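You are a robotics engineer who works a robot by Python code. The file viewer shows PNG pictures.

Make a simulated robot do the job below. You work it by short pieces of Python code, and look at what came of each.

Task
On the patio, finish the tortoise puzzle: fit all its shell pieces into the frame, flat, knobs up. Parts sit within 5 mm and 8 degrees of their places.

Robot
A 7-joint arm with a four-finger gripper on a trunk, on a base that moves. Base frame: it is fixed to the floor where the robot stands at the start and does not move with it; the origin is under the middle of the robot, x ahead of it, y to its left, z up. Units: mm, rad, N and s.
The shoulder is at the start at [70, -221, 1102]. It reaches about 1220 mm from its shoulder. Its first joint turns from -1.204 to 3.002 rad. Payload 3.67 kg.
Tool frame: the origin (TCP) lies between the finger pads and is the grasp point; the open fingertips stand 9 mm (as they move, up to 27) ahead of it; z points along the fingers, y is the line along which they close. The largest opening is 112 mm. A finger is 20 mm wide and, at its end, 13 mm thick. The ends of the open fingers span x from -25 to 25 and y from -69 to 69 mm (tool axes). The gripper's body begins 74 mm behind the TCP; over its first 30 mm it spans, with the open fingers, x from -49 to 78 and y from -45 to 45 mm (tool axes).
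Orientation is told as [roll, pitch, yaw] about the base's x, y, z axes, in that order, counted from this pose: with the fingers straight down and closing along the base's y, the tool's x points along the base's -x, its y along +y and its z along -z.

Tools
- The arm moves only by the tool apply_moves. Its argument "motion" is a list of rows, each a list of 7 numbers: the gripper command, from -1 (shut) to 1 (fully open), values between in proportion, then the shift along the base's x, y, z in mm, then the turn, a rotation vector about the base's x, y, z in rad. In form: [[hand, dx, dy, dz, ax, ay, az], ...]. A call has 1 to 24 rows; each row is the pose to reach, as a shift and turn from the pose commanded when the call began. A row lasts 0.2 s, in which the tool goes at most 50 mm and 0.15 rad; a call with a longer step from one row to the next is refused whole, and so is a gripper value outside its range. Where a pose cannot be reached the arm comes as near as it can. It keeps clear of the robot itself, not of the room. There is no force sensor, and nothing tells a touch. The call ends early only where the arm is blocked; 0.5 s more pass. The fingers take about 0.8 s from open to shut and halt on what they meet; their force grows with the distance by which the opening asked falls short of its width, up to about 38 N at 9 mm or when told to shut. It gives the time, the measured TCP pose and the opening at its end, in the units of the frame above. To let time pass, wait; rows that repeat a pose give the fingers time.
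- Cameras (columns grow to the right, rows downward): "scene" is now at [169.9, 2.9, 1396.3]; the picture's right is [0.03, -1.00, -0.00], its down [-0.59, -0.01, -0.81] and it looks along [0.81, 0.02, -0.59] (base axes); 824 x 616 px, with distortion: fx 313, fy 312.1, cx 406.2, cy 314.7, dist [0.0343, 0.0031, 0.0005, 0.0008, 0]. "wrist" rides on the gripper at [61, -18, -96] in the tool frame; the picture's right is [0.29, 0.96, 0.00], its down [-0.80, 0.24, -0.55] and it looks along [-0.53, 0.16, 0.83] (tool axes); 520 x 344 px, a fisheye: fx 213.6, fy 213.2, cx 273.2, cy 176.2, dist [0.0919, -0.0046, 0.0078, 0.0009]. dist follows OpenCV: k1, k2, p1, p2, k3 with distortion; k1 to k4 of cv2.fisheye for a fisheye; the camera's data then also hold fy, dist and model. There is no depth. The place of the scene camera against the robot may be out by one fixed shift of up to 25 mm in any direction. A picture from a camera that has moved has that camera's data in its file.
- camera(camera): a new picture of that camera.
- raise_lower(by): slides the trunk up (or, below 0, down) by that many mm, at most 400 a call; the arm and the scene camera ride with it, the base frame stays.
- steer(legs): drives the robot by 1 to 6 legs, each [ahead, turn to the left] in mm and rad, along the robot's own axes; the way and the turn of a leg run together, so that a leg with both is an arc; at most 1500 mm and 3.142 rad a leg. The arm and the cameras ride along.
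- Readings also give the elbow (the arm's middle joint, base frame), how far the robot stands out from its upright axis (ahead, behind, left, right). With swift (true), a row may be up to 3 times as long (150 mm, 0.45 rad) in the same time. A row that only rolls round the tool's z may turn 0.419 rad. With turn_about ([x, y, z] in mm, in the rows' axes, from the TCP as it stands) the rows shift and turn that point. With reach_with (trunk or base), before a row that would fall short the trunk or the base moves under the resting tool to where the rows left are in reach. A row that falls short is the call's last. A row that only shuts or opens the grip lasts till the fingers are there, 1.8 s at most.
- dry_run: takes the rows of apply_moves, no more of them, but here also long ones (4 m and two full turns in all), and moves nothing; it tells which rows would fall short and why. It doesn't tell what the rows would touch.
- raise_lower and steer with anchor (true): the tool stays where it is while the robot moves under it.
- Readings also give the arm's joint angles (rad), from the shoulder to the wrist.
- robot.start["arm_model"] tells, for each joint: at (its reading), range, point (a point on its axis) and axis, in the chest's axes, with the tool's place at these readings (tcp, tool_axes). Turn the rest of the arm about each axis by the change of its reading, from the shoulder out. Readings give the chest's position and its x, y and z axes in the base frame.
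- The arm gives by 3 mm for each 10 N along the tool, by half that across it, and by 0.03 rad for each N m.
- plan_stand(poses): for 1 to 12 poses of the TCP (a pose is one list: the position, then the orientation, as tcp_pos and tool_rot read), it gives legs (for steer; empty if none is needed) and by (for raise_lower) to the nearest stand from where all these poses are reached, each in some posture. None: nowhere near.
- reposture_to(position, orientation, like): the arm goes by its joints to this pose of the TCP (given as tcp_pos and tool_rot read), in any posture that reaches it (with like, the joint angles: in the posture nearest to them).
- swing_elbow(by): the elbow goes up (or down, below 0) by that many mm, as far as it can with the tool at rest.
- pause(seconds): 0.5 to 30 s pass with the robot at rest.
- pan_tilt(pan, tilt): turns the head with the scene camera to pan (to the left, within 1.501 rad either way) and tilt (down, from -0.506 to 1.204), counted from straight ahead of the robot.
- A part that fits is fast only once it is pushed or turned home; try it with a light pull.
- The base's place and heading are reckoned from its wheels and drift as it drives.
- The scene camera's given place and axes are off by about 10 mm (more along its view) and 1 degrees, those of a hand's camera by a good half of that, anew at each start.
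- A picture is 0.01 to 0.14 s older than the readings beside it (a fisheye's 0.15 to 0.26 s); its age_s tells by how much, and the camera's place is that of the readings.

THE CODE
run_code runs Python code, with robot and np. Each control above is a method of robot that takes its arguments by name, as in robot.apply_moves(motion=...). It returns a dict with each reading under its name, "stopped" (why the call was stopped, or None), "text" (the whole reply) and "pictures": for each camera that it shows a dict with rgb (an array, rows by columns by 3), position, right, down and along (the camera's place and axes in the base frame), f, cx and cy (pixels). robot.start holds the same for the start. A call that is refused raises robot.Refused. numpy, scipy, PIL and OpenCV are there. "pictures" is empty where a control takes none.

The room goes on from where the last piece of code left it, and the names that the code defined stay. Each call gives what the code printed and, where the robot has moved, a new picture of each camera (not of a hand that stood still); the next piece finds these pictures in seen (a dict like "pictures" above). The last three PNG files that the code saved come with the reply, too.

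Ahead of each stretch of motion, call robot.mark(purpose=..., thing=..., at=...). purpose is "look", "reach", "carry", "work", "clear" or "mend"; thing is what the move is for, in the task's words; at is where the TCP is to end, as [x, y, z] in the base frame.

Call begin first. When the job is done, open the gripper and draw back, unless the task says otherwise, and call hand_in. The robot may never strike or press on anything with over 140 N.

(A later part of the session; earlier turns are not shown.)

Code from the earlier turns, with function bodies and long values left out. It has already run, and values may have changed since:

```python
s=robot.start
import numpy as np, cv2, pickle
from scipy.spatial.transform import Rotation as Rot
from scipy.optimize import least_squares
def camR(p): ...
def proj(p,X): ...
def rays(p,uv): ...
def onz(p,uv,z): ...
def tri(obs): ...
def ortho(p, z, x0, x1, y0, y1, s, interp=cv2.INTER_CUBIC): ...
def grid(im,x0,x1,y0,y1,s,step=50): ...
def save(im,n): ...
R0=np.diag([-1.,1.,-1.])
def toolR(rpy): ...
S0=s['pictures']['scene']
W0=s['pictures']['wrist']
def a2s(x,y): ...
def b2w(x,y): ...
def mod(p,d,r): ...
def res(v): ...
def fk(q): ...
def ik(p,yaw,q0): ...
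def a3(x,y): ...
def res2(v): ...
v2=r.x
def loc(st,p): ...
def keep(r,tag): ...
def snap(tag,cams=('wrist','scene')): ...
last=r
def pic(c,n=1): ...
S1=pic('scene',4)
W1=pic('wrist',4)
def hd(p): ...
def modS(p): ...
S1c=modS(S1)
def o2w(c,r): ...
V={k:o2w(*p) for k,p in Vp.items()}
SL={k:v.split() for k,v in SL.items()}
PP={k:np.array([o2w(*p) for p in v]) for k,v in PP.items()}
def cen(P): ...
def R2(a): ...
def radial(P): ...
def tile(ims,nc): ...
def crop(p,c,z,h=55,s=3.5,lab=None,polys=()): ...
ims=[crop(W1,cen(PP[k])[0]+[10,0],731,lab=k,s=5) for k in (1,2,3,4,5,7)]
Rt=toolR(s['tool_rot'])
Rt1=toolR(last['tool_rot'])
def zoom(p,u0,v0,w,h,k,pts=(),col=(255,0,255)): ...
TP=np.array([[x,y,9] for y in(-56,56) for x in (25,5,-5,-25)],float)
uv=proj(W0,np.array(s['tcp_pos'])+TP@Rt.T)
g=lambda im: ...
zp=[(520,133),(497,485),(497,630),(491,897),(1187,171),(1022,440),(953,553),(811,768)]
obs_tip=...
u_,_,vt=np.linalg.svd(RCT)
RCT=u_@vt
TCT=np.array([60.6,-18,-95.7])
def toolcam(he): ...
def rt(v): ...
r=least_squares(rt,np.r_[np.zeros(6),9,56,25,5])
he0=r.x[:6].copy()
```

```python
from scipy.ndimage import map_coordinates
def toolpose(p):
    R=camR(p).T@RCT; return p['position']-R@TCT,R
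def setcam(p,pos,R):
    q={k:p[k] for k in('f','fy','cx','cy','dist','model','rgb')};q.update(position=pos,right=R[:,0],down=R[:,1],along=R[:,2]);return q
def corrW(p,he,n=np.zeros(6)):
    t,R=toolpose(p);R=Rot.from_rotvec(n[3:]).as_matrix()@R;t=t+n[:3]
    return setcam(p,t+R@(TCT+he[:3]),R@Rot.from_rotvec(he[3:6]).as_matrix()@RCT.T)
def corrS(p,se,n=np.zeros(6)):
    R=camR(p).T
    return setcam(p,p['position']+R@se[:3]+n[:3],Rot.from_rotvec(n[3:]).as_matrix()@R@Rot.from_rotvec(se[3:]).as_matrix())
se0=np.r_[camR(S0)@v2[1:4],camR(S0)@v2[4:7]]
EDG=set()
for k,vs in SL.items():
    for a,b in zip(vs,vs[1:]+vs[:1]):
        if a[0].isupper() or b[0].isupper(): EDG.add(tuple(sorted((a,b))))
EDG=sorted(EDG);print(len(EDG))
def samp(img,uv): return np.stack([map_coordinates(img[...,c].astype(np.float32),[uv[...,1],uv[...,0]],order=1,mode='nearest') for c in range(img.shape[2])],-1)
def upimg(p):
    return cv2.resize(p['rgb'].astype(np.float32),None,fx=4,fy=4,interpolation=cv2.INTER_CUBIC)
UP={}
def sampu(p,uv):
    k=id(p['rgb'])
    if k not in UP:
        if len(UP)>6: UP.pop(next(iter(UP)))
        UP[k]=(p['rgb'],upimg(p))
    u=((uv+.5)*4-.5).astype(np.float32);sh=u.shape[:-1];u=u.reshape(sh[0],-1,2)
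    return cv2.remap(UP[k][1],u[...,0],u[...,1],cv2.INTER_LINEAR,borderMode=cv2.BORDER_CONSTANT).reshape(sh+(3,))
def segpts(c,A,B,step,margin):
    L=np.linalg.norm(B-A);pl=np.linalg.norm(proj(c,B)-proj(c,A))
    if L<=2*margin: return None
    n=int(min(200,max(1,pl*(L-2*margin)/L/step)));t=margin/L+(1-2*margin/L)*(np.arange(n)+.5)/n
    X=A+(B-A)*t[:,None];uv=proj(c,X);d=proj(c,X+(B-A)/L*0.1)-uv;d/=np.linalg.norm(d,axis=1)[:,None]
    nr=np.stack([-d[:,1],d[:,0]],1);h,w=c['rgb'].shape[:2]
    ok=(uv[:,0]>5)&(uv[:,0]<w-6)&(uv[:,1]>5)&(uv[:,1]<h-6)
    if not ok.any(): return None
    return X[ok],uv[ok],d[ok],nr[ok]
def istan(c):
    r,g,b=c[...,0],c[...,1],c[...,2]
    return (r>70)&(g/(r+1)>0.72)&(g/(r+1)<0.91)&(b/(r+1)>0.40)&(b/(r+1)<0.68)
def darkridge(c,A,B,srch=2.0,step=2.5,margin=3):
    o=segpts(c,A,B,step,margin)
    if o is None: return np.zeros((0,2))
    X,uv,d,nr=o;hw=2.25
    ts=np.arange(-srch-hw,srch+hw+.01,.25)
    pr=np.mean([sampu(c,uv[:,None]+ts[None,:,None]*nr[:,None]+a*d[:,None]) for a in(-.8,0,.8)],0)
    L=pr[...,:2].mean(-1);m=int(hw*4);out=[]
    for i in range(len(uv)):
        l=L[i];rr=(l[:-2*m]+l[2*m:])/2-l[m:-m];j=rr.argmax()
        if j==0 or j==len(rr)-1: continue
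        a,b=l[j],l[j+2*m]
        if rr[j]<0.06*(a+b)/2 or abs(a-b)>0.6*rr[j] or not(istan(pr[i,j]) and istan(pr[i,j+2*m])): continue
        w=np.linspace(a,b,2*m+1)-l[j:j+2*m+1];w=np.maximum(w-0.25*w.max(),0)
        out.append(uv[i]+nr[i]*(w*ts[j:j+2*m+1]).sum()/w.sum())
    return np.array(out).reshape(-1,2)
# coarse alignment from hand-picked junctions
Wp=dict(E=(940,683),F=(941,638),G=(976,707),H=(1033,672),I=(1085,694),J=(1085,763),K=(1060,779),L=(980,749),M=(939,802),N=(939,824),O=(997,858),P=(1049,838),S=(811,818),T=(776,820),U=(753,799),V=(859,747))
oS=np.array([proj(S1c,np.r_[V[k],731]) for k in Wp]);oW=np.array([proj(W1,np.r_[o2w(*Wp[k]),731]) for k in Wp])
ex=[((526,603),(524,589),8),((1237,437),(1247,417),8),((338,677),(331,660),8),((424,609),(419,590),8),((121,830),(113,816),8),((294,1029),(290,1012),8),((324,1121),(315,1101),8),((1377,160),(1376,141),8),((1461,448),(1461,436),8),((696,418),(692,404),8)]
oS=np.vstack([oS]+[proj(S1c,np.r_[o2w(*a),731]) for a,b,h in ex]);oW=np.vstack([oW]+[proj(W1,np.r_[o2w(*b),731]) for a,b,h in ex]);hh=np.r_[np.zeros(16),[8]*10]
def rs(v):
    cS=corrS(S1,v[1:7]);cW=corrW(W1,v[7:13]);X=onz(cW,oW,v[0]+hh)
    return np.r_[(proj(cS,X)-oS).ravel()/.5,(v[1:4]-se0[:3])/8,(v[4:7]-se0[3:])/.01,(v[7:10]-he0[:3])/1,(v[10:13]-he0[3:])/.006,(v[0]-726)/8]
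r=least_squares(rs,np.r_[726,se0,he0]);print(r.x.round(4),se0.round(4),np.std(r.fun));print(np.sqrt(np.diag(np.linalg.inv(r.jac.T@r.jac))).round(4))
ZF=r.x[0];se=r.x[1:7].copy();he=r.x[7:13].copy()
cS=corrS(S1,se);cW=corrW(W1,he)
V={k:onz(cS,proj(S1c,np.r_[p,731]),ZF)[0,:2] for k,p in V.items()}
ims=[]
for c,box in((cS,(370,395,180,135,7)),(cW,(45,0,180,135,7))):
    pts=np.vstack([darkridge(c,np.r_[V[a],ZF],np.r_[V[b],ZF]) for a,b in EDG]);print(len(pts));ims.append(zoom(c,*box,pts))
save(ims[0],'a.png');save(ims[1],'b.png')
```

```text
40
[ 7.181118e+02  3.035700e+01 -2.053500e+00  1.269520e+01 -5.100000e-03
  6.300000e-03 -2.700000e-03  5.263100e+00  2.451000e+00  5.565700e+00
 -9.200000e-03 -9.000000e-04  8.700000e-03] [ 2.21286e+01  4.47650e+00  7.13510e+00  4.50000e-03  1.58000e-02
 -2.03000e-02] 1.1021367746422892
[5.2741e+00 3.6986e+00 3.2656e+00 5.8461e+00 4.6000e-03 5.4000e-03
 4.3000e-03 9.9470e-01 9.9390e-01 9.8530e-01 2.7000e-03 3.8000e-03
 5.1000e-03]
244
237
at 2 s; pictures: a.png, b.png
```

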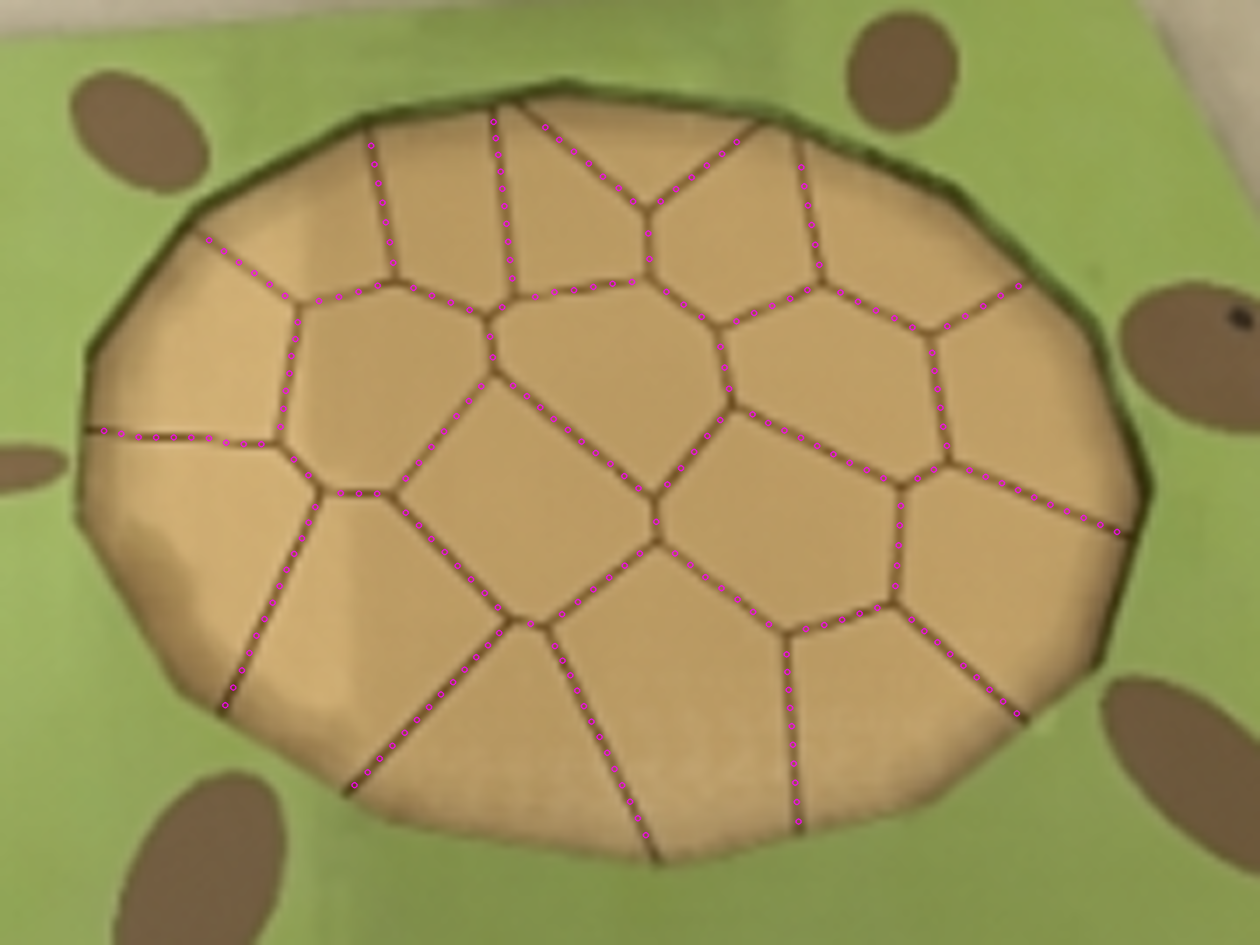

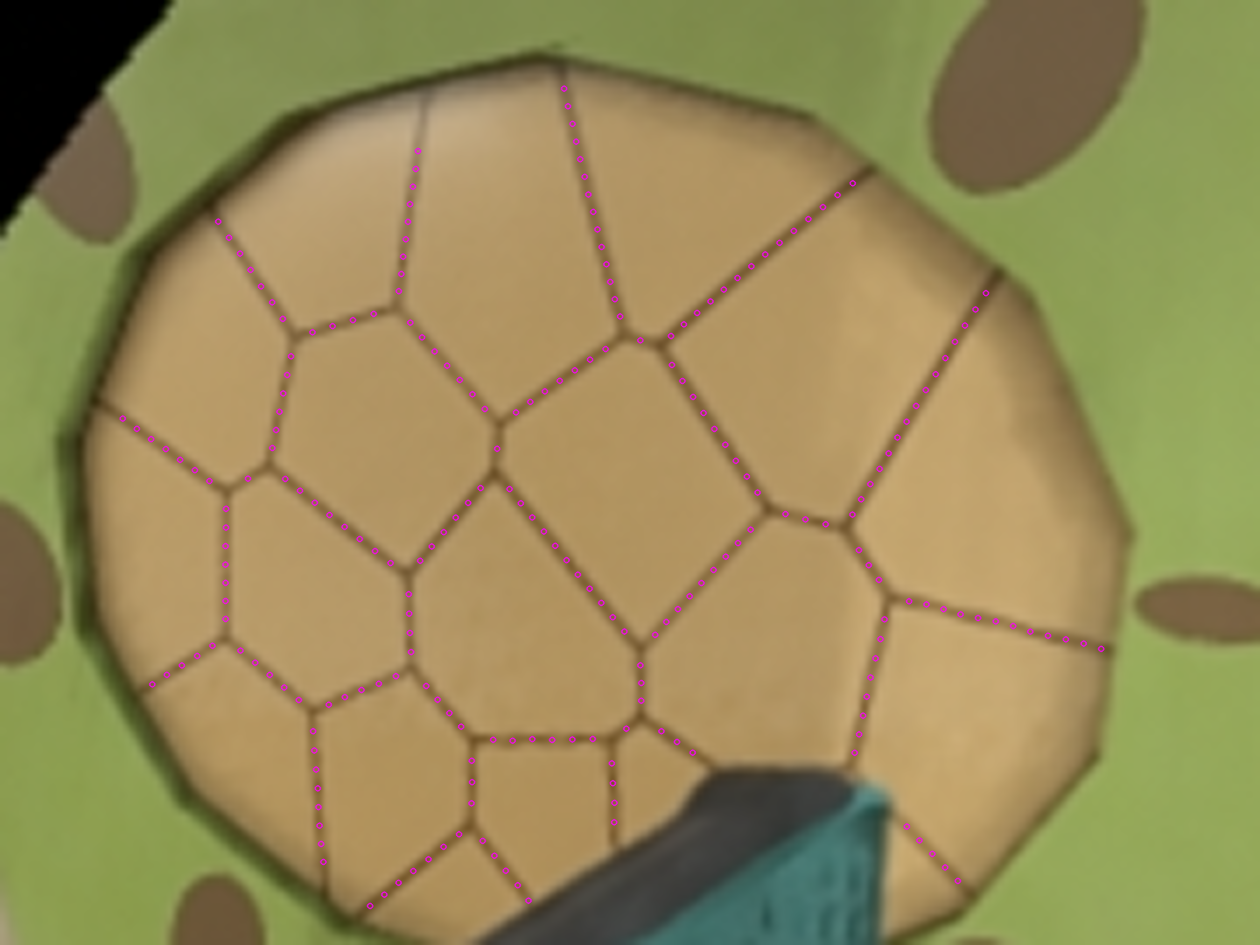

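```python
oSz={1:(87,352),2:(192,208),3:(363,116),4:(565,79),5:(778,107),6:(957,186),7:(1098,323),8:(1155,490),9:(1103,666),10:(933,803),11:(668,866),12:(388,820),13:(177,690),14:(76,520)}
oWz={11:(545,50),12:(812,117),13:(1031,293),14:(1133,537),1:(1098,758),2:(960,917),10:(283,117),9:(128,255),8:(55,437),7:(78,636),6:(177,797),5:(335,925)}
uz=lambda p,u0,v0,k:np.array([(p[0]+.5)/k-.5+u0,(p[1]+.5)/k-.5+v0])
def gon(e):
    t=e[5]-2*np.pi*np.arange(14)/14
    return e[:2]+np.stack([e[2]*np.sin(t),e[3]*np.cos(t)],1)@R2(e[4]).T
def rr(e):
    G=gon(e);o=[]
    for k,p in oSz.items(): o+=list(proj(cS,np.r_[G[k-1],e[6]])-uz(p,370,395,7))
    for k,p in oWz.items(): o+=list(proj(cW,np.r_[G[k-1],e[6]])-uz(p,45,0,7))
    return np.array(o)
def gon(e):
    t=e[5]+2*np.pi*np.arange(14)/14
    return e[:2]+np.stack([e[2]*np.sin(t),e[3]*np.cos(t)],1)@R2(e[4]).T
r=least_squares(rr,[850,-70,120,165,0.22,0.2,ZF+8]);print(r.x.round(3),r.fun.round(1),ZF);EL=r.x.copy()
# refine graph
names=[k for k in V if k[0]!='o']
def linefit(views,V,ZF):
    obs=[]
    for c in views:
        for a,b in EDG:
            p=darkridge(c,np.r_[V[a],ZF],np.r_[V[b],ZF])
            if len(p): obs.append((a,b,onz(c,p,ZF)[:,:2]))
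    def f(x):
        W=dict(zip(names,x.reshape(-1,2)));o=[]
        for a,b,X in obs:
            d=W[b]-W[a];n=np.array([-d[1],d[0]])/np.linalg.norm(d);o+=list((X-W[a])@n)
        return np.r_[o,0.02*(x-x0)]
    x0=np.array([V[k] for k in names]).ravel();r=least_squares(f,x0,loss='soft_l1',f_scale=.3);print('rms',np.std(r.fun))
    return dict(zip(names,r.x.reshape(-1,2)))
V=linefit([cS,cW],V,ZF)
def clip(P,n,d): # keep n.x<=d
    out=[]
    for a,b in zip(P,np.roll(P,-1,0)):
        da,db=a@n-d,b@n-d
        if da<=0: out.append(a)
        if da*db<0: out.append(a+(b-a)*da/(da-db))
    return np.array(out)
def halfplanes(k,V,EL):
    vs=[x for x in SL[k] if x[0]!='o'];c=np.mean([V[x] for x in vs],0);H=[]
    for a,b in zip(vs,vs[1:]+vs[:1]):
        if a[0]=='b' and b[0]=='b': continue
        d=V[b]-V[a];n=np.array([-d[1],d[0]])/np.linalg.norm(d)
        if n@(c-V[a])>0:n=-n
        H.append((n,n@V[a],0))
    G=gon(EL)
    for a,b in zip(G,np.roll(G,-1,0)):
        d=b-a;n=np.array([-d[1],d[0]])/np.linalg.norm(d)
        if n@(EL[:2]-a)>0:n=-n
        H.append((n,n@a,1))
    return H
def cell(k,gi=0,go=0,V_=None,EL_=None):
    P=np.array([[0,-1000],[2000,-1000],[2000,1000],[0,1000.]])
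    for n,d,t in halfplanes(k,V if V_ is None else V_,EL if EL_ is None else EL_): P=clip(P,n,d-(go if t else gi))
    return P
for k in SL: print(k,cen(cell(k))[0].round(1),round(cen(cell(k))[1]),len(cell(k)))
```

```text
[ 8.53734e+02 -7.01860e+01  1.25509e+02  1.70343e+02  2.08000e-01
  3.02000e-01  7.26745e+02] [ 0.1 -0.6  0.3 -0.1 -0.1  0.  -0.2  0.4 -0.8 -0.2  0.5  0.1  0.3 -0.6
  0.3 -0.2 -0.1 -0.1 -0.8  0.5 -0.4  0.1  0.1  0.6 -0.1  0.7 -0.2  0.1
 -1.1  0.9 -0.3  0.6 -0.2  0.8 -0.2 -0.5  0.2 -0.3 -0.   0.   1.2 -0.7
 -0.5 -0.1 -0.1  0.4 -0.2 -0.8 -0.2  0.3  0.2  0.2] 718.1118002514461
rms 0.32465614040554375
1 [864.9  62. ] 3734 5
2 [915.7  28.8] 2752 6
3 [929. -17.] 3056 5
4 [931.6 -57.7] 2711 5
5 [963.5 -85.1] 2027 4
6 [ 932.5 -118.2] 3295 7
7 [ 933.9 -172.3] 3259 5
8 [ 879.8 -208.2] 3728 6
9 [ 821.2 -189.6] 3605 6
10 [ 776.7 -147.8] 2916 5
11 [774.6 -91.4] 4191 5
12 [752.2 -41. ] 3173 6
13 [781.    3.4] 4206 5
14 [802.7  55.3] 4187 6
15 [861.6   1.6] 3717 7
16 [874.6 -75. ] 3830 7
17 [ 880.4 -146.5] 3371 6
18 [ 830.8 -123.9] 3531 6
19 [827.1 -45.4] 3644 6
at 2 s; pictures: none, as the robot has not moved
```

```python
import time
ZT=ZF+5
def hp(P):
    c,A=cen(P);Q=P-c;e=np.roll(Q,-1,0)-Q;L=np.linalg.norm(e,axis=1);k=L>1e-6;Q=Q[k];e=e[k];n=np.stack([e[:,1],-e[:,0]],1)*np.sign(A);n/=np.linalg.norm(n,axis=1)[:,None];return n,(n*Q).sum(1)
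def sg(x): return 1/(1+np.exp(np.clip(-x,-30,30)))
def prep(c,ctr,z,h=52):
    uv=proj(c,np.array([[ctr[0]+a,ctr[1]+b,z] for a in(-h,h) for b in(-h,h)]));u0,v0=np.floor(uv.min(0)).astype(int);u1,v1=np.ceil(uv.max(0)).astype(int)
    U,Vv=np.meshgrid(np.arange(max(u0,0),min(u1,c['rgb'].shape[1])),np.arange(max(v0,0),min(v1,c['rgb'].shape[0])));px=np.stack([U.ravel(),Vv.ravel()],1)
    X=onz(c,px,z)[:,:2];k=np.linalg.norm(X-ctr,axis=1)<h;px=px[k];X=X[k]
    J=np.stack([onz(c,px+[1,0],z)[:,:2]-X,onz(c,px+[0,1],z)[:,:2]-X],-1).mean(0)
    lean=(ctr-c['position'][:2])/(c['position'][2]-z)
    return X,c['rgb'][px[:,1],px[:,0]].astype(float),J,lean
def model_res(D,n,d,pose,sc=1.,l0=.58,l1=.68,ret=False):
    X,I,J,lean=D;nw=n@R2(pose[2]).T;Y=X-pose[:2];t=Y@nw.T;w=np.linalg.norm(nw@J,axis=1)*0.36;d=d*sc
    top=sg(((d-t)/w).min(1));line=sg(((l1*d-t)/w).min(1))-sg(((l0*d-t)/w).min(1))
    body=sg(((d+np.maximum(0,-(nw@lean)*9)-t)/w).min(1))
    L=np.linalg.norm(lean)*21;e=lean/np.linalg.norm(lean);a=np.clip(Y@e,0,L);kn=sg((7-np.linalg.norm(Y-a[:,None]*e,axis=1))/w.mean())
    A=np.stack([(1-body)*(1-kn),(body-top)*(1-kn),(top-line)*(1-kn),line*(1-kn),kn],1)
    co=np.linalg.solve(A.T@A+1e-3*np.eye(5),A.T@I);return (A@co-I).ravel()
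CELL={k:cell(k,1,1) for k in SL};HP={k:hp(CELL[k]) for k in SL}
t0=time.time();FIT={}
for i in PP:
    c=cW if i in(5,6) else cS;c0=onz(c,proj(W1 if i in(5,6) else S1c,np.r_[cen(PP[i])[0],731]),ZT)[0,:2];D=prep(c,c0,ZT)
    cand=[]
    for j in SL:
        e=np.array([np.mean(model_res(D,*HP[j],np.r_[c0,a])**2) for a in np.radians(np.arange(0,360,8))])
        for t in range(45):
            if e[t]<e[t-1] and e[t]<e[(t+1)%45]: cand.append((e[t],j,np.radians(8*t)))
    cand.sort();out=[]
    for e,j,a in cand[:14]:
        r=least_squares(lambda x:model_res(D,*HP[j],x),np.r_[c0,a],x_scale=[1,1,.03],max_nfev=15);out.append((np.sqrt(np.mean(r.fun**2)),j,r.x))
    out.sort(key=lambda o:o[0]);FIT[i]=out
    print(i,out[0][2][:2].round(1),[(j,round(e,1),int((-np.degrees(x[2])+180)%360-180)) for e,j,x in out[:4]])
print(time.time()-t0)
```

```text
1 [691.5 299.8] [(5, np.float64(23.4), 120), (8, np.float64(23.5), 41), (6, np.float64(23.5), 173), (7, np.float64(23.8), 86)]
2 [792.6 225.7] [(4, np.float64(19.6), 92), (6, np.float64(23.6), 41), (3, np.float64(23.8), -92), (13, np.float64(24.1), -139)]
3 [816.  396.9] [(19, np.float64(19.9), -56), (18, np.float64(23.4), 139), (9, np.float64(24.2), -135), (18, np.float64(24.4), -47)]
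4 [930.1 254.7] [(8, np.float64(20.8), -116), (15, np.float64(20.8), -159), (2, np.float64(21.1), 1), (16, np.float64(21.3), 102)]
5 [1068.2  410.7] [(14, np.float64(13.6), 112), (16, np.float64(19.5), -110), (16, np.float64(19.5), 125), (14, np.float64(19.7), -122)]
6 [1137.5  295.4] [(15, np.float64(11.7), 63), (8, np.float64(16.8), 115), (16, np.float64(17.3), -10), (17, np.float64(18.3), -14)]
7 [1086.8  100.1] [(6, np.float64(18.4), -29), (15, np.float64(19.7), 145), (8, np.float64(20.2), -158), (18, np.float64(20.2), 99)]
8 [1092.8  -34. ] [(11, np.float64(11.7), 170), (15, np.float64(16.8), -66), (18, np.float64(17.1), 42), (13, np.float64(17.2), 126)]
9 [1141.  -134.2] [(10, np.float64(14.1), -160), (2, np.float64(16.0), 30), (17, np.float64(16.9), 138), (8, np.float64(17.4), -92)]
10 [1228.6 -221.4] [(18, np.float64(11.8), -3), (19, np.float64(16.3), 162), (9, np.float64(17.4), -172), (19, np.float64(17.4), -7)]
11 [1191.3 -356.5] [(9, np.float64(13.4), -72), (19, np.float64(16.7), 7), (18, np.float64(17.6), -1), (1, np.float64(17.6), 124)]
12 [1259.9 -473.2] [(13, np.float64(15.6), 73), (16, np.float64(21.0), -9), (11, np.float64(21.3), 115), (11, np.float64(21.4), -43)]
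13 [1155.7 -560.8] [(8, np.float64(16.1), -80), (7, np.float64(19.2), -28), (17, np.float64(19.4), 151), (18, np.float64(21.1), 172)]
14 [1052.9 -371.4] [(17, np.float64(12.4), 28), (15, np.float64(14.1), 105), (8, np.float64(16.0), 149), (1, np.float64(16.3), -63)]
15 [1051.8 -473. ] [(1, np.float64(15.6), 91), (16, np.float64(17.1), 52), (9, np.float64(18.0), -106), (18, np.float64(18.1), -115)]
16 [ 931.6 -390.2] [(7, np.float64(17.6), -41), (8, np.float64(23.0), -90), (17, np.float64(23.0), 137), (1, np.float64(24.6), 58)]
17 [ 944.  -543.3] [(16, np.float64(20.1), -154), (15, np.float64(24.6), -67), (17, np.float64(25.3), -143), (19, np.float64(25.3), 27)]
18 [ 812.6 -415.6] [(12, np.float64(20.4), 90), (14, np.float64(28.5), 41), (1, np.float64(29.1), -20), (7, np.float64(29.2), -117)]
19 [ 844.2 -568.5] [(3, np.float64(23.6), -128), (8, np.float64(26.3), -124), (15, np.float64(26.6), -169), (4, np.float64(26.6), 52)]
51.65513515472412
at 2 s; pictures: none, as the robot has not moved
```

```python
MATCH={1:5,2:4,3:19,4:2,5:14,6:15,7:6,8:11,9:10,10:18,11:9,12:13,13:8,14:17,15:1,16:7,17:16,18:12,19:3}
PO={i:[x for e,j,x in FIT[i] if j==MATCH[i]][0].copy() for i in MATCH}
wrap=lambda a:(a+np.pi)%(2*np.pi)-np.pi
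def yawof(R): 
    M=R@R0.T; return np.arctan2(M[1,0],M[0,0])
t,R=toolpose(W1);print(t,Rot.from_matrix(R@R0.T).as_euler('xyz'))
CMD=dict(p=t.copy(),yaw=yawof(R),w=112.)
def gcmd(w): return float(np.clip(w/56-1,-1,1))
def send(way,dry=False):
    # way: list of (p,yaw,w) absolute commanded
    r=None
    for i in range(0,len(way),24):
        part=way[i:i+24]
        rows=[[gcmd(w),*map(float,np.array(p)-CMD['p']),0.,0.,float(y-CMD['yaw'])] for p,y,w in part]
        if dry: return robot.dry_run(motion=rows)
        r=robot.apply_moves(motion=rows)
        CMD.update(p=np.array(part[-1][0],float),yaw=part[-1][1],w=part[-1][2])
        if r['stopped']: print('STOPPED',r['text']);break
    return r
def ease(n):
    # trapezoid speed profile over n rows
    k=np.arange(n)+.5;a=min(2.5,n/2);v=np.minimum(1,np.minimum(k/a,(n-k)/a));return np.cumsum(v)/v.sum()
def line(p1,y1,w1,vmax=42,p0=None,y0=None,w0=None):
    p0=CMD['p'] if p0 is None else p0;y0=CMD['yaw'] if y0 is None else y0;w0=CMD['w'] if w0 is None else w0;p1=np.array(p1,float)
    for n in range(1,60):
        s_=ease(n);m=np.diff(np.r_[0,s_]).max()
        if m*np.linalg.norm(p1-p0)<=vmax and m*abs(y1-y0)<=0.145: break
    return [(p0+(p1-p0)*u,y0+(y1-y0)*u,w0+(w1-w0)*min(1,u*1.5)) for u in s_]
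VIEWS=[dict(tag='W1',p=W1)]
def look(tag,r=None):
    p=pic('wrist',2);p.pop('all');t,R=toolpose(p);e=Rot.from_matrix(R@R0.T).as_euler('xyz')
    VIEWS.append(dict(tag=tag,p=p,cmd=dict(CMD),r=None if r is None else {k:v for k,v in r.items() if k!='pictures'}))
    print(tag,'tcp(cam)',t.round(2),'err',(t-CMD['p']).round(2),'rpy',e.round(4),'yawerr %.4f'%wrap(e[2]-CMD['yaw']),'' if r is None else (r['tcp_pos'],r['gripper_width'],r['joint angles'],r['chest position']))
    return p
way=line([*PO[2][:2],835],np.radians(-30),52)
print(len(way),send(way,True)['text'])
robot.mark(purpose='reach',thing='teal shell piece',at=[*map(float,PO[2][:2]),754])
r=send(way);print(r['text']);print(list(r['pictures']))
p=look('hover2',r)
save(zoom(p,0,0,520,344,3),'a.png')
```

```text
[787.93602894 196.01525714 997.00172418] [0.00110757 0.00361214 0.08772317]
7 every row is in reach
t: 4.3
tcp_pos: [788.9, 225.2, 836.1]
tool_rot: [0.001, 0.006, -0.521]
gripper_width: 51.5
joint angles: [2.435, -0.253, 0.688, 2.004, -0.571, -0.504, 1.805]
elbow: [700.0, -21.5, 1462.2]
joints allow a turn about the tool's z of: [0.0, -5.236]
trunk travel left (down, up): [-550.0, 290.0]
robot x, y, heading: [280.0, 11.7, 0.089]
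stands out: [588.0, 280.0, 300.0, 303.0]
chest position: [280.9, 13.1, 1103.1]
chest axes: [[0.9961, 0.0886, -0.0002], [-0.0886, 0.9961, -0.0001], [0.0002, 0.0001, 1.0]]
head pan, tilt: [0.026, 0.632]
[]
hover2 tcp(cam) [789.07 225.26 836.7 ] err [-3.49 -0.42  1.7 ] rpy [ 4.000e-04  5.100e-03 -5.237e-01] yawerr -0.0001 ([788.9, 225.2, 836.1], 51.5, [2.435, -0.253, 0.688, 2.004, -0.571, -0.504, 1.805], [280.9, 13.1, 1103.1])
at 4 s; pictures: scene, wrist, a.png
```

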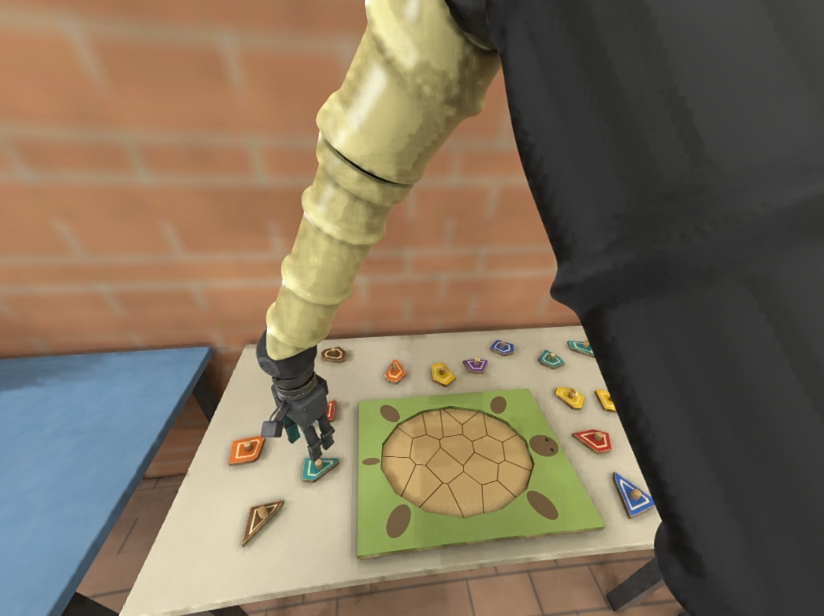

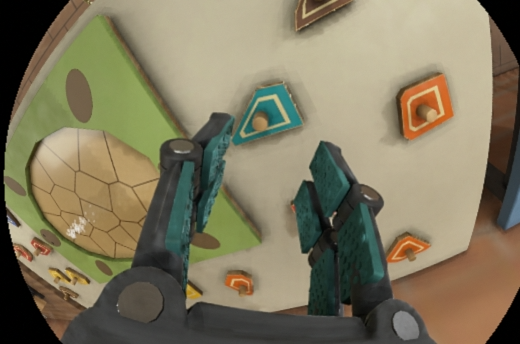

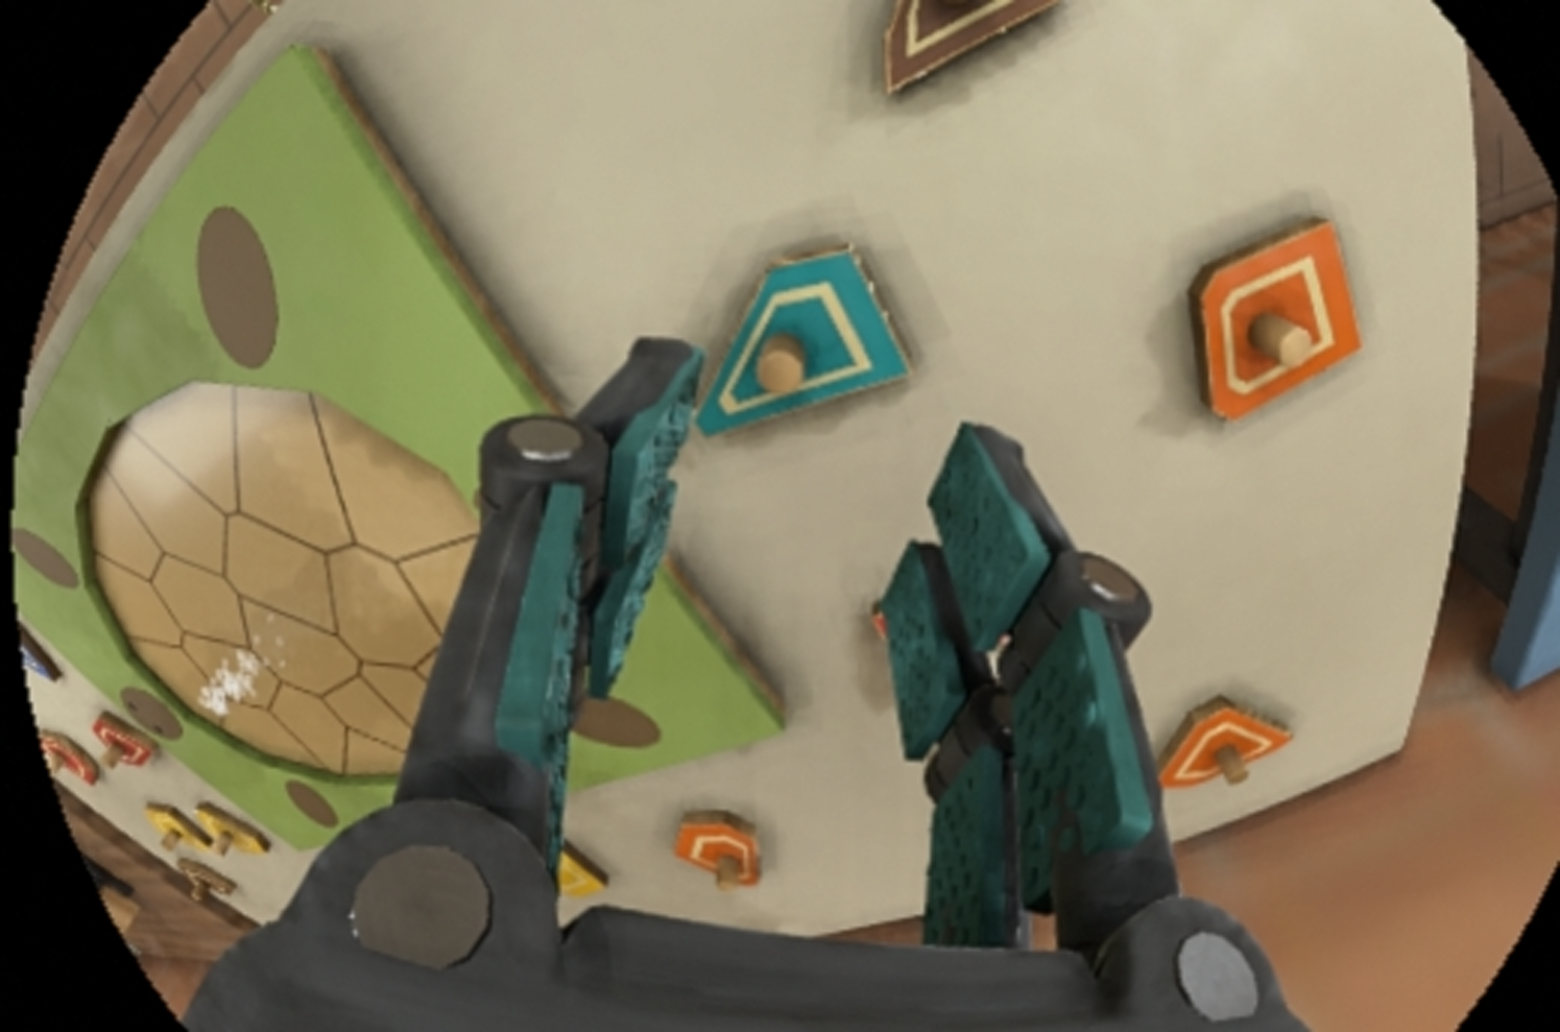

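```python
c2=corrW(p,he)
def ppoly(i,pose,sc=1.,P=None):
    P=CELL[MATCH[i]] if P is None else P
    return (P-cen(P)[0])*sc@R2(pose[2]).T+pose[:2]
ims=[crop(c2,PO[i][:2],ZT,h=55,s=8,lab=i,polys=[(ppoly(i,PO[i]),(255,0,255)),(ppoly(i,PO[i],.63),(255,0,255))]) for i in(2,3)]
save(tile(ims,2),'a.png')
B=(700,1000,-260,140)
im=ortho(c2,ZF,*B,4)
for a,b in EDG: cv2.line(im,*[(int((B[3]-V[k][1])*4),int((B[1]-V[k][0])*4)) for k in(a,b)],(255,0,255),1)
save(im,'b.png')
save(g(zoom(p,200,100,140,130,10)),'c.png')
```

```text
at 4 s; pictures: a.png, b.png, c.png
```

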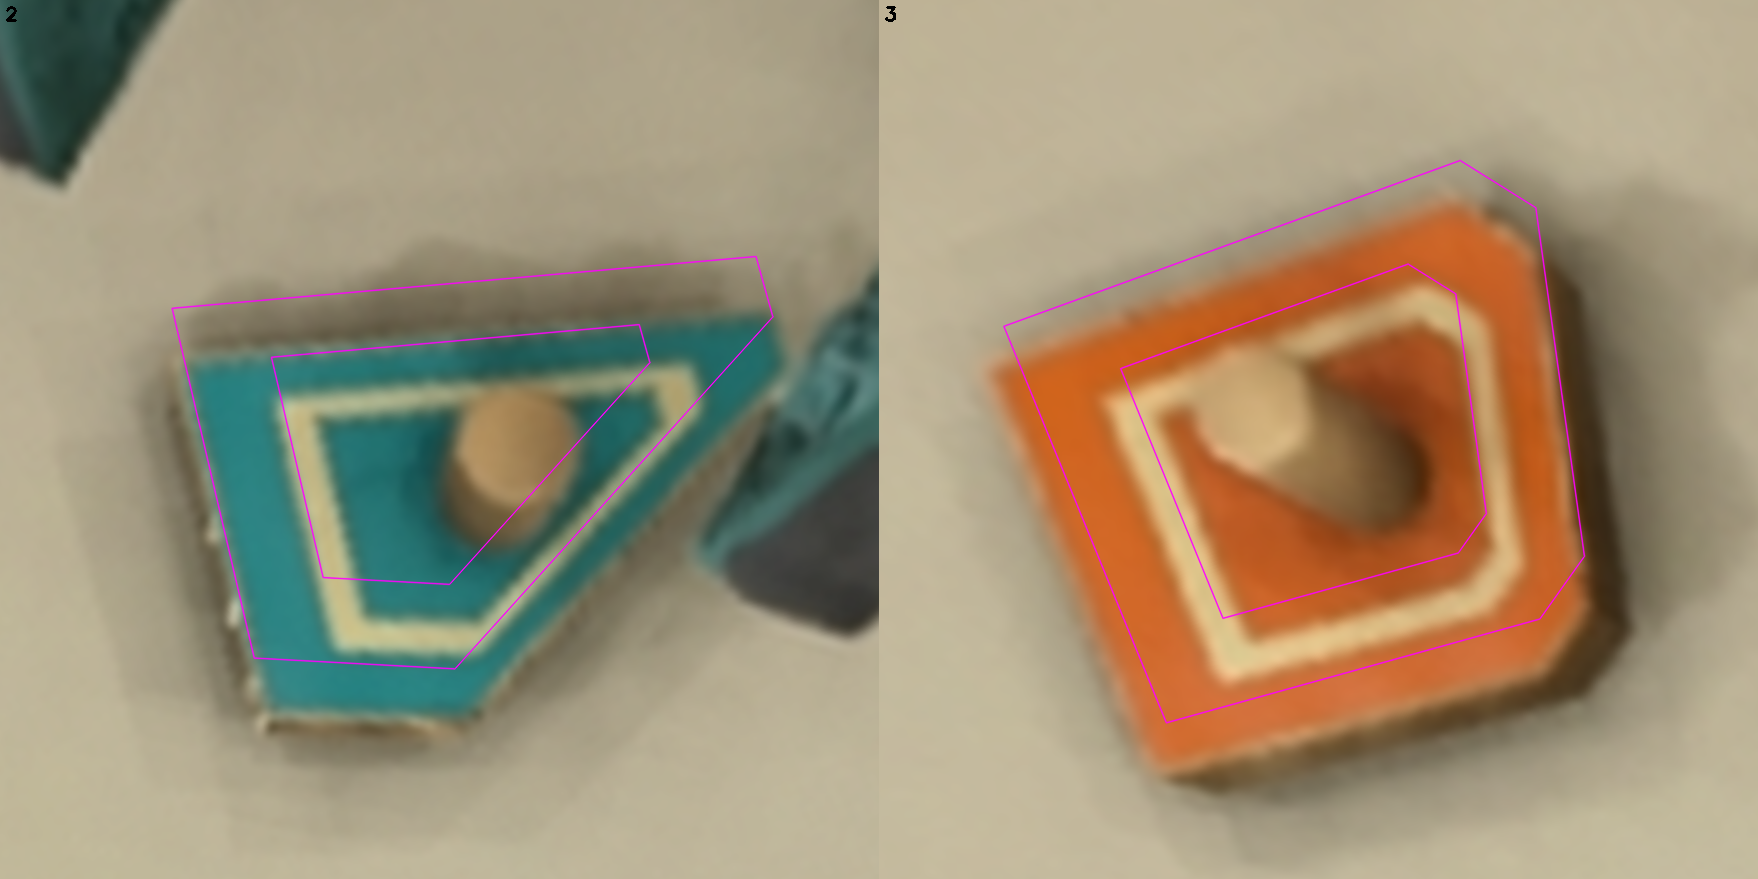

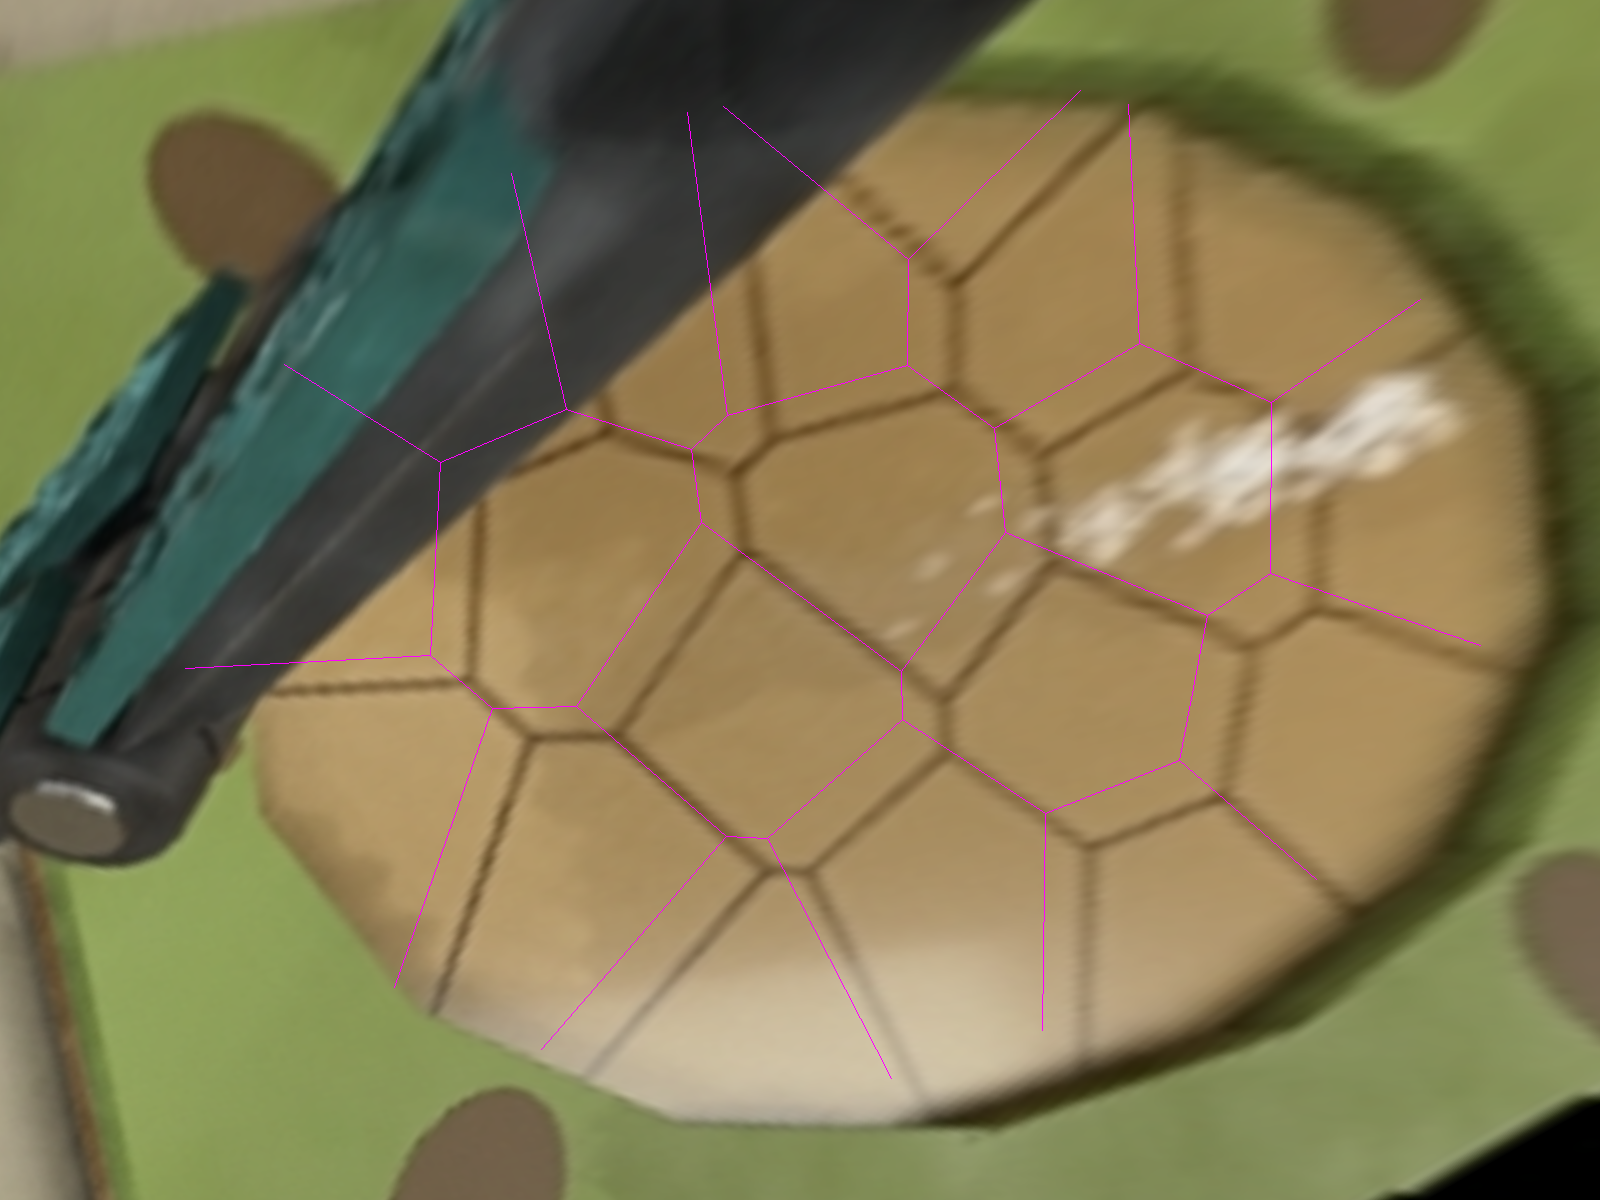

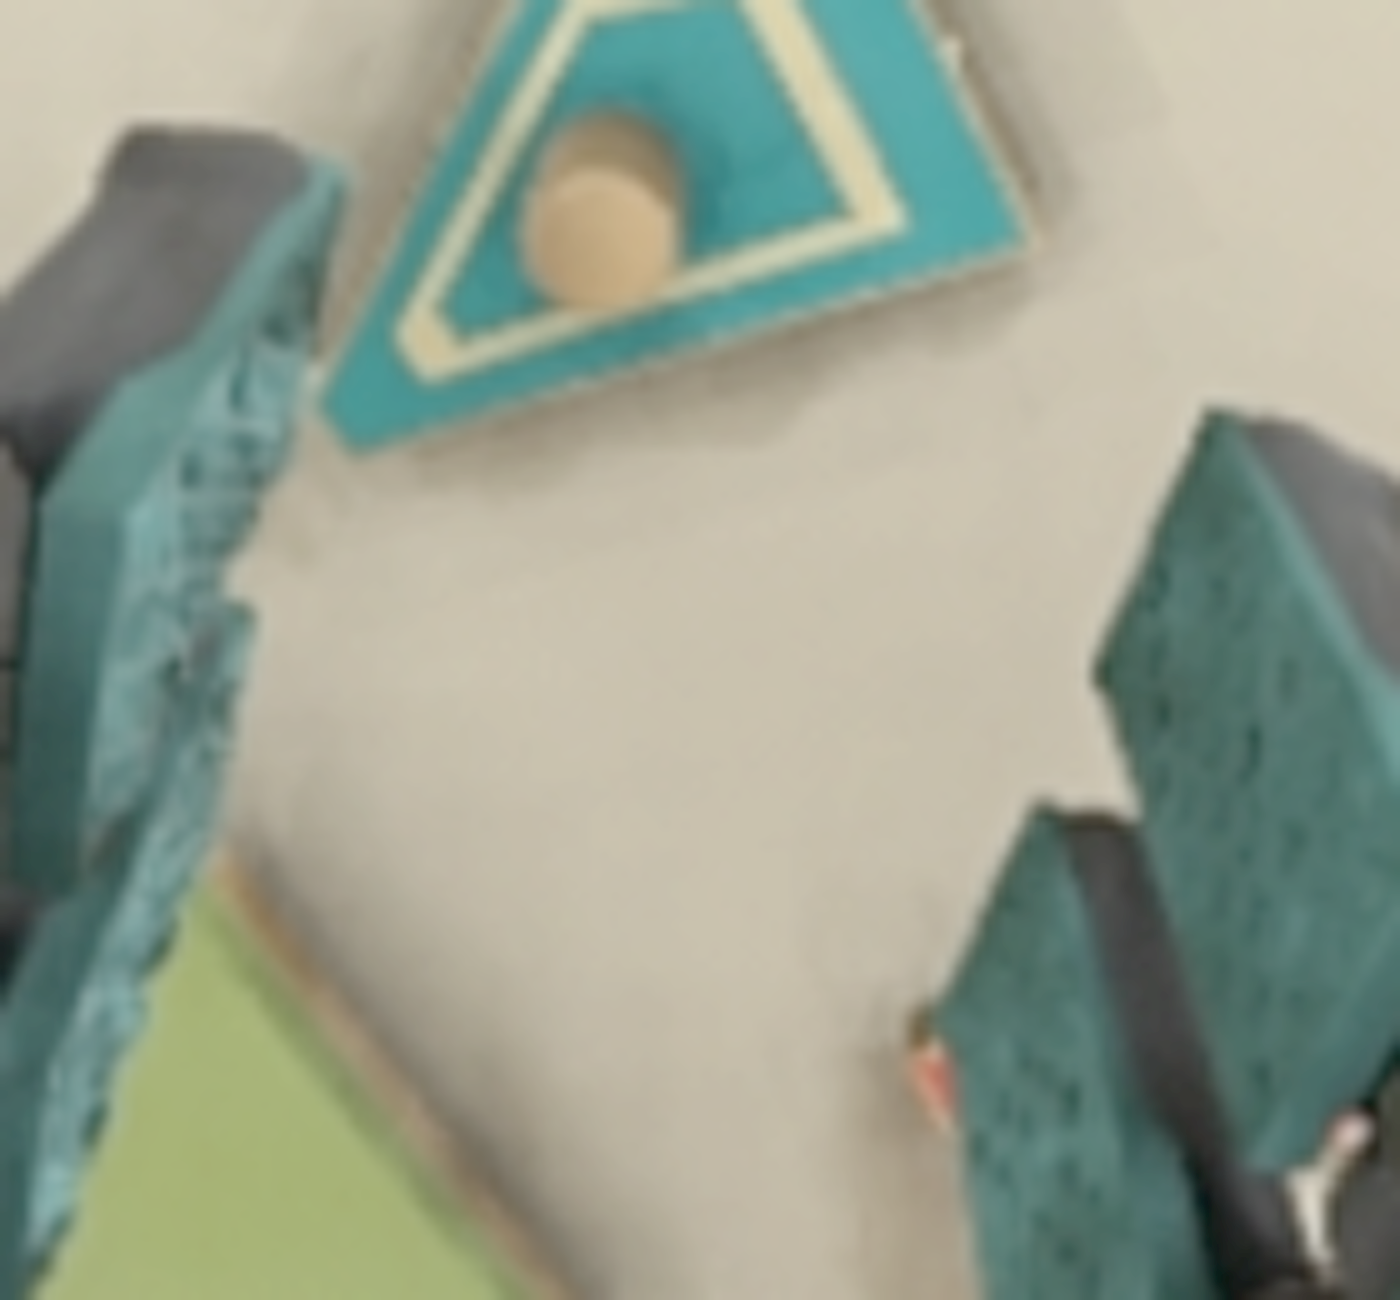

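```python
ES={}
for a,b in EDG: ES[(a,b)]=[k for k,vs in SL.items() if a in vs and b in vs]
def rv(x):
    Sd=x.reshape(-1,2);o=[]
    for (a,b),(i,j) in ES.items():
        d=Sd[j-1]-Sd[i-1];n=d/np.linalg.norm(d);m=(Sd[i-1]+Sd[j-1])/2
        o+=[(V[a]-m)@n,(V[b]-m)@n]
    return np.array(o)
c0=np.array([cen(CELL[k])[0] for k in SL])
r=least_squares(rv,c0.ravel());SEED=r.x.reshape(-1,2);print(np.std(r.fun),np.abs(r.fun).max())
print(np.c_[np.arange(1,20),SEED.round(1),(SEED-c0).round(1)])
Dm=np.linalg.norm(SEED[:,None]-SEED[None],axis=2)+np.eye(19)*1e3;print(Dm.min(1).round(1))
for i in (2,3): print(i,R2(PO[i][2])@(SEED[MATCH[i]-1]-c0[MATCH[i]-1]))
```

```text
0.16764078477297165 0.4071547855353954
[[ 1.000e+00  8.664e+02  5.870e+01  1.600e+00 -3.300e+00]
 [ 2.000e+00  9.179e+02  2.620e+01  2.300e+00 -2.600e+00]
 [ 3.000e+00  9.278e+02 -1.750e+01 -1.100e+00 -6.000e-01]
 [ 4.000e+00  9.328e+02 -5.710e+01  1.200e+00  7.000e-01]
 [ 5.000e+00  9.653e+02 -8.420e+01  1.900e+00  8.000e-01]
 [ 6.000e+00  9.321e+02 -1.172e+02 -3.000e-01  1.000e+00]
 [ 7.000e+00  9.346e+02 -1.707e+02  8.000e-01  1.600e+00]
 [ 8.000e+00  8.801e+02 -2.085e+02  3.000e-01 -3.000e-01]
 [ 9.000e+00  8.191e+02 -1.880e+02 -2.100e+00  1.500e+00]
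 [ 1.000e+01  7.756e+02 -1.504e+02 -1.200e+00 -2.600e+00]
 [ 1.100e+01  7.768e+02 -9.190e+01  2.100e+00 -5.000e-01]
 [ 1.200e+01  7.498e+02 -3.990e+01 -2.500e+00  1.100e+00]
 [ 1.300e+01  7.834e+02 -1.000e+00  2.300e+00 -4.300e+00]
 [ 1.400e+01  8.031e+02  5.550e+01  4.000e-01  2.000e-01]
 [ 1.500e+01  8.636e+02  2.800e+00  2.000e+00  1.200e+00]
 [ 1.600e+01  8.726e+02 -7.370e+01 -2.100e+00  1.400e+00]
 [ 1.700e+01  8.809e+02 -1.471e+02  5.000e-01 -6.000e-01]
 [ 1.800e+01  8.317e+02 -1.274e+02  9.000e-01 -3.500e+00]
 [ 1.900e+01  8.318e+02 -4.350e+01  4.700e+00  1.900e+00]]
[56.  44.8 39.8 39.8 42.4 46.8 53.6 61.4 57.5 57.5 58.5 51.4 51.4 59.8
 56.  50.7 53.  53.  50.7]
2 [ 0.65131992 -1.2717736 ]
3 [1.03395256 4.98997332]
at 4 s; pictures: none, as the robot has not moved
```

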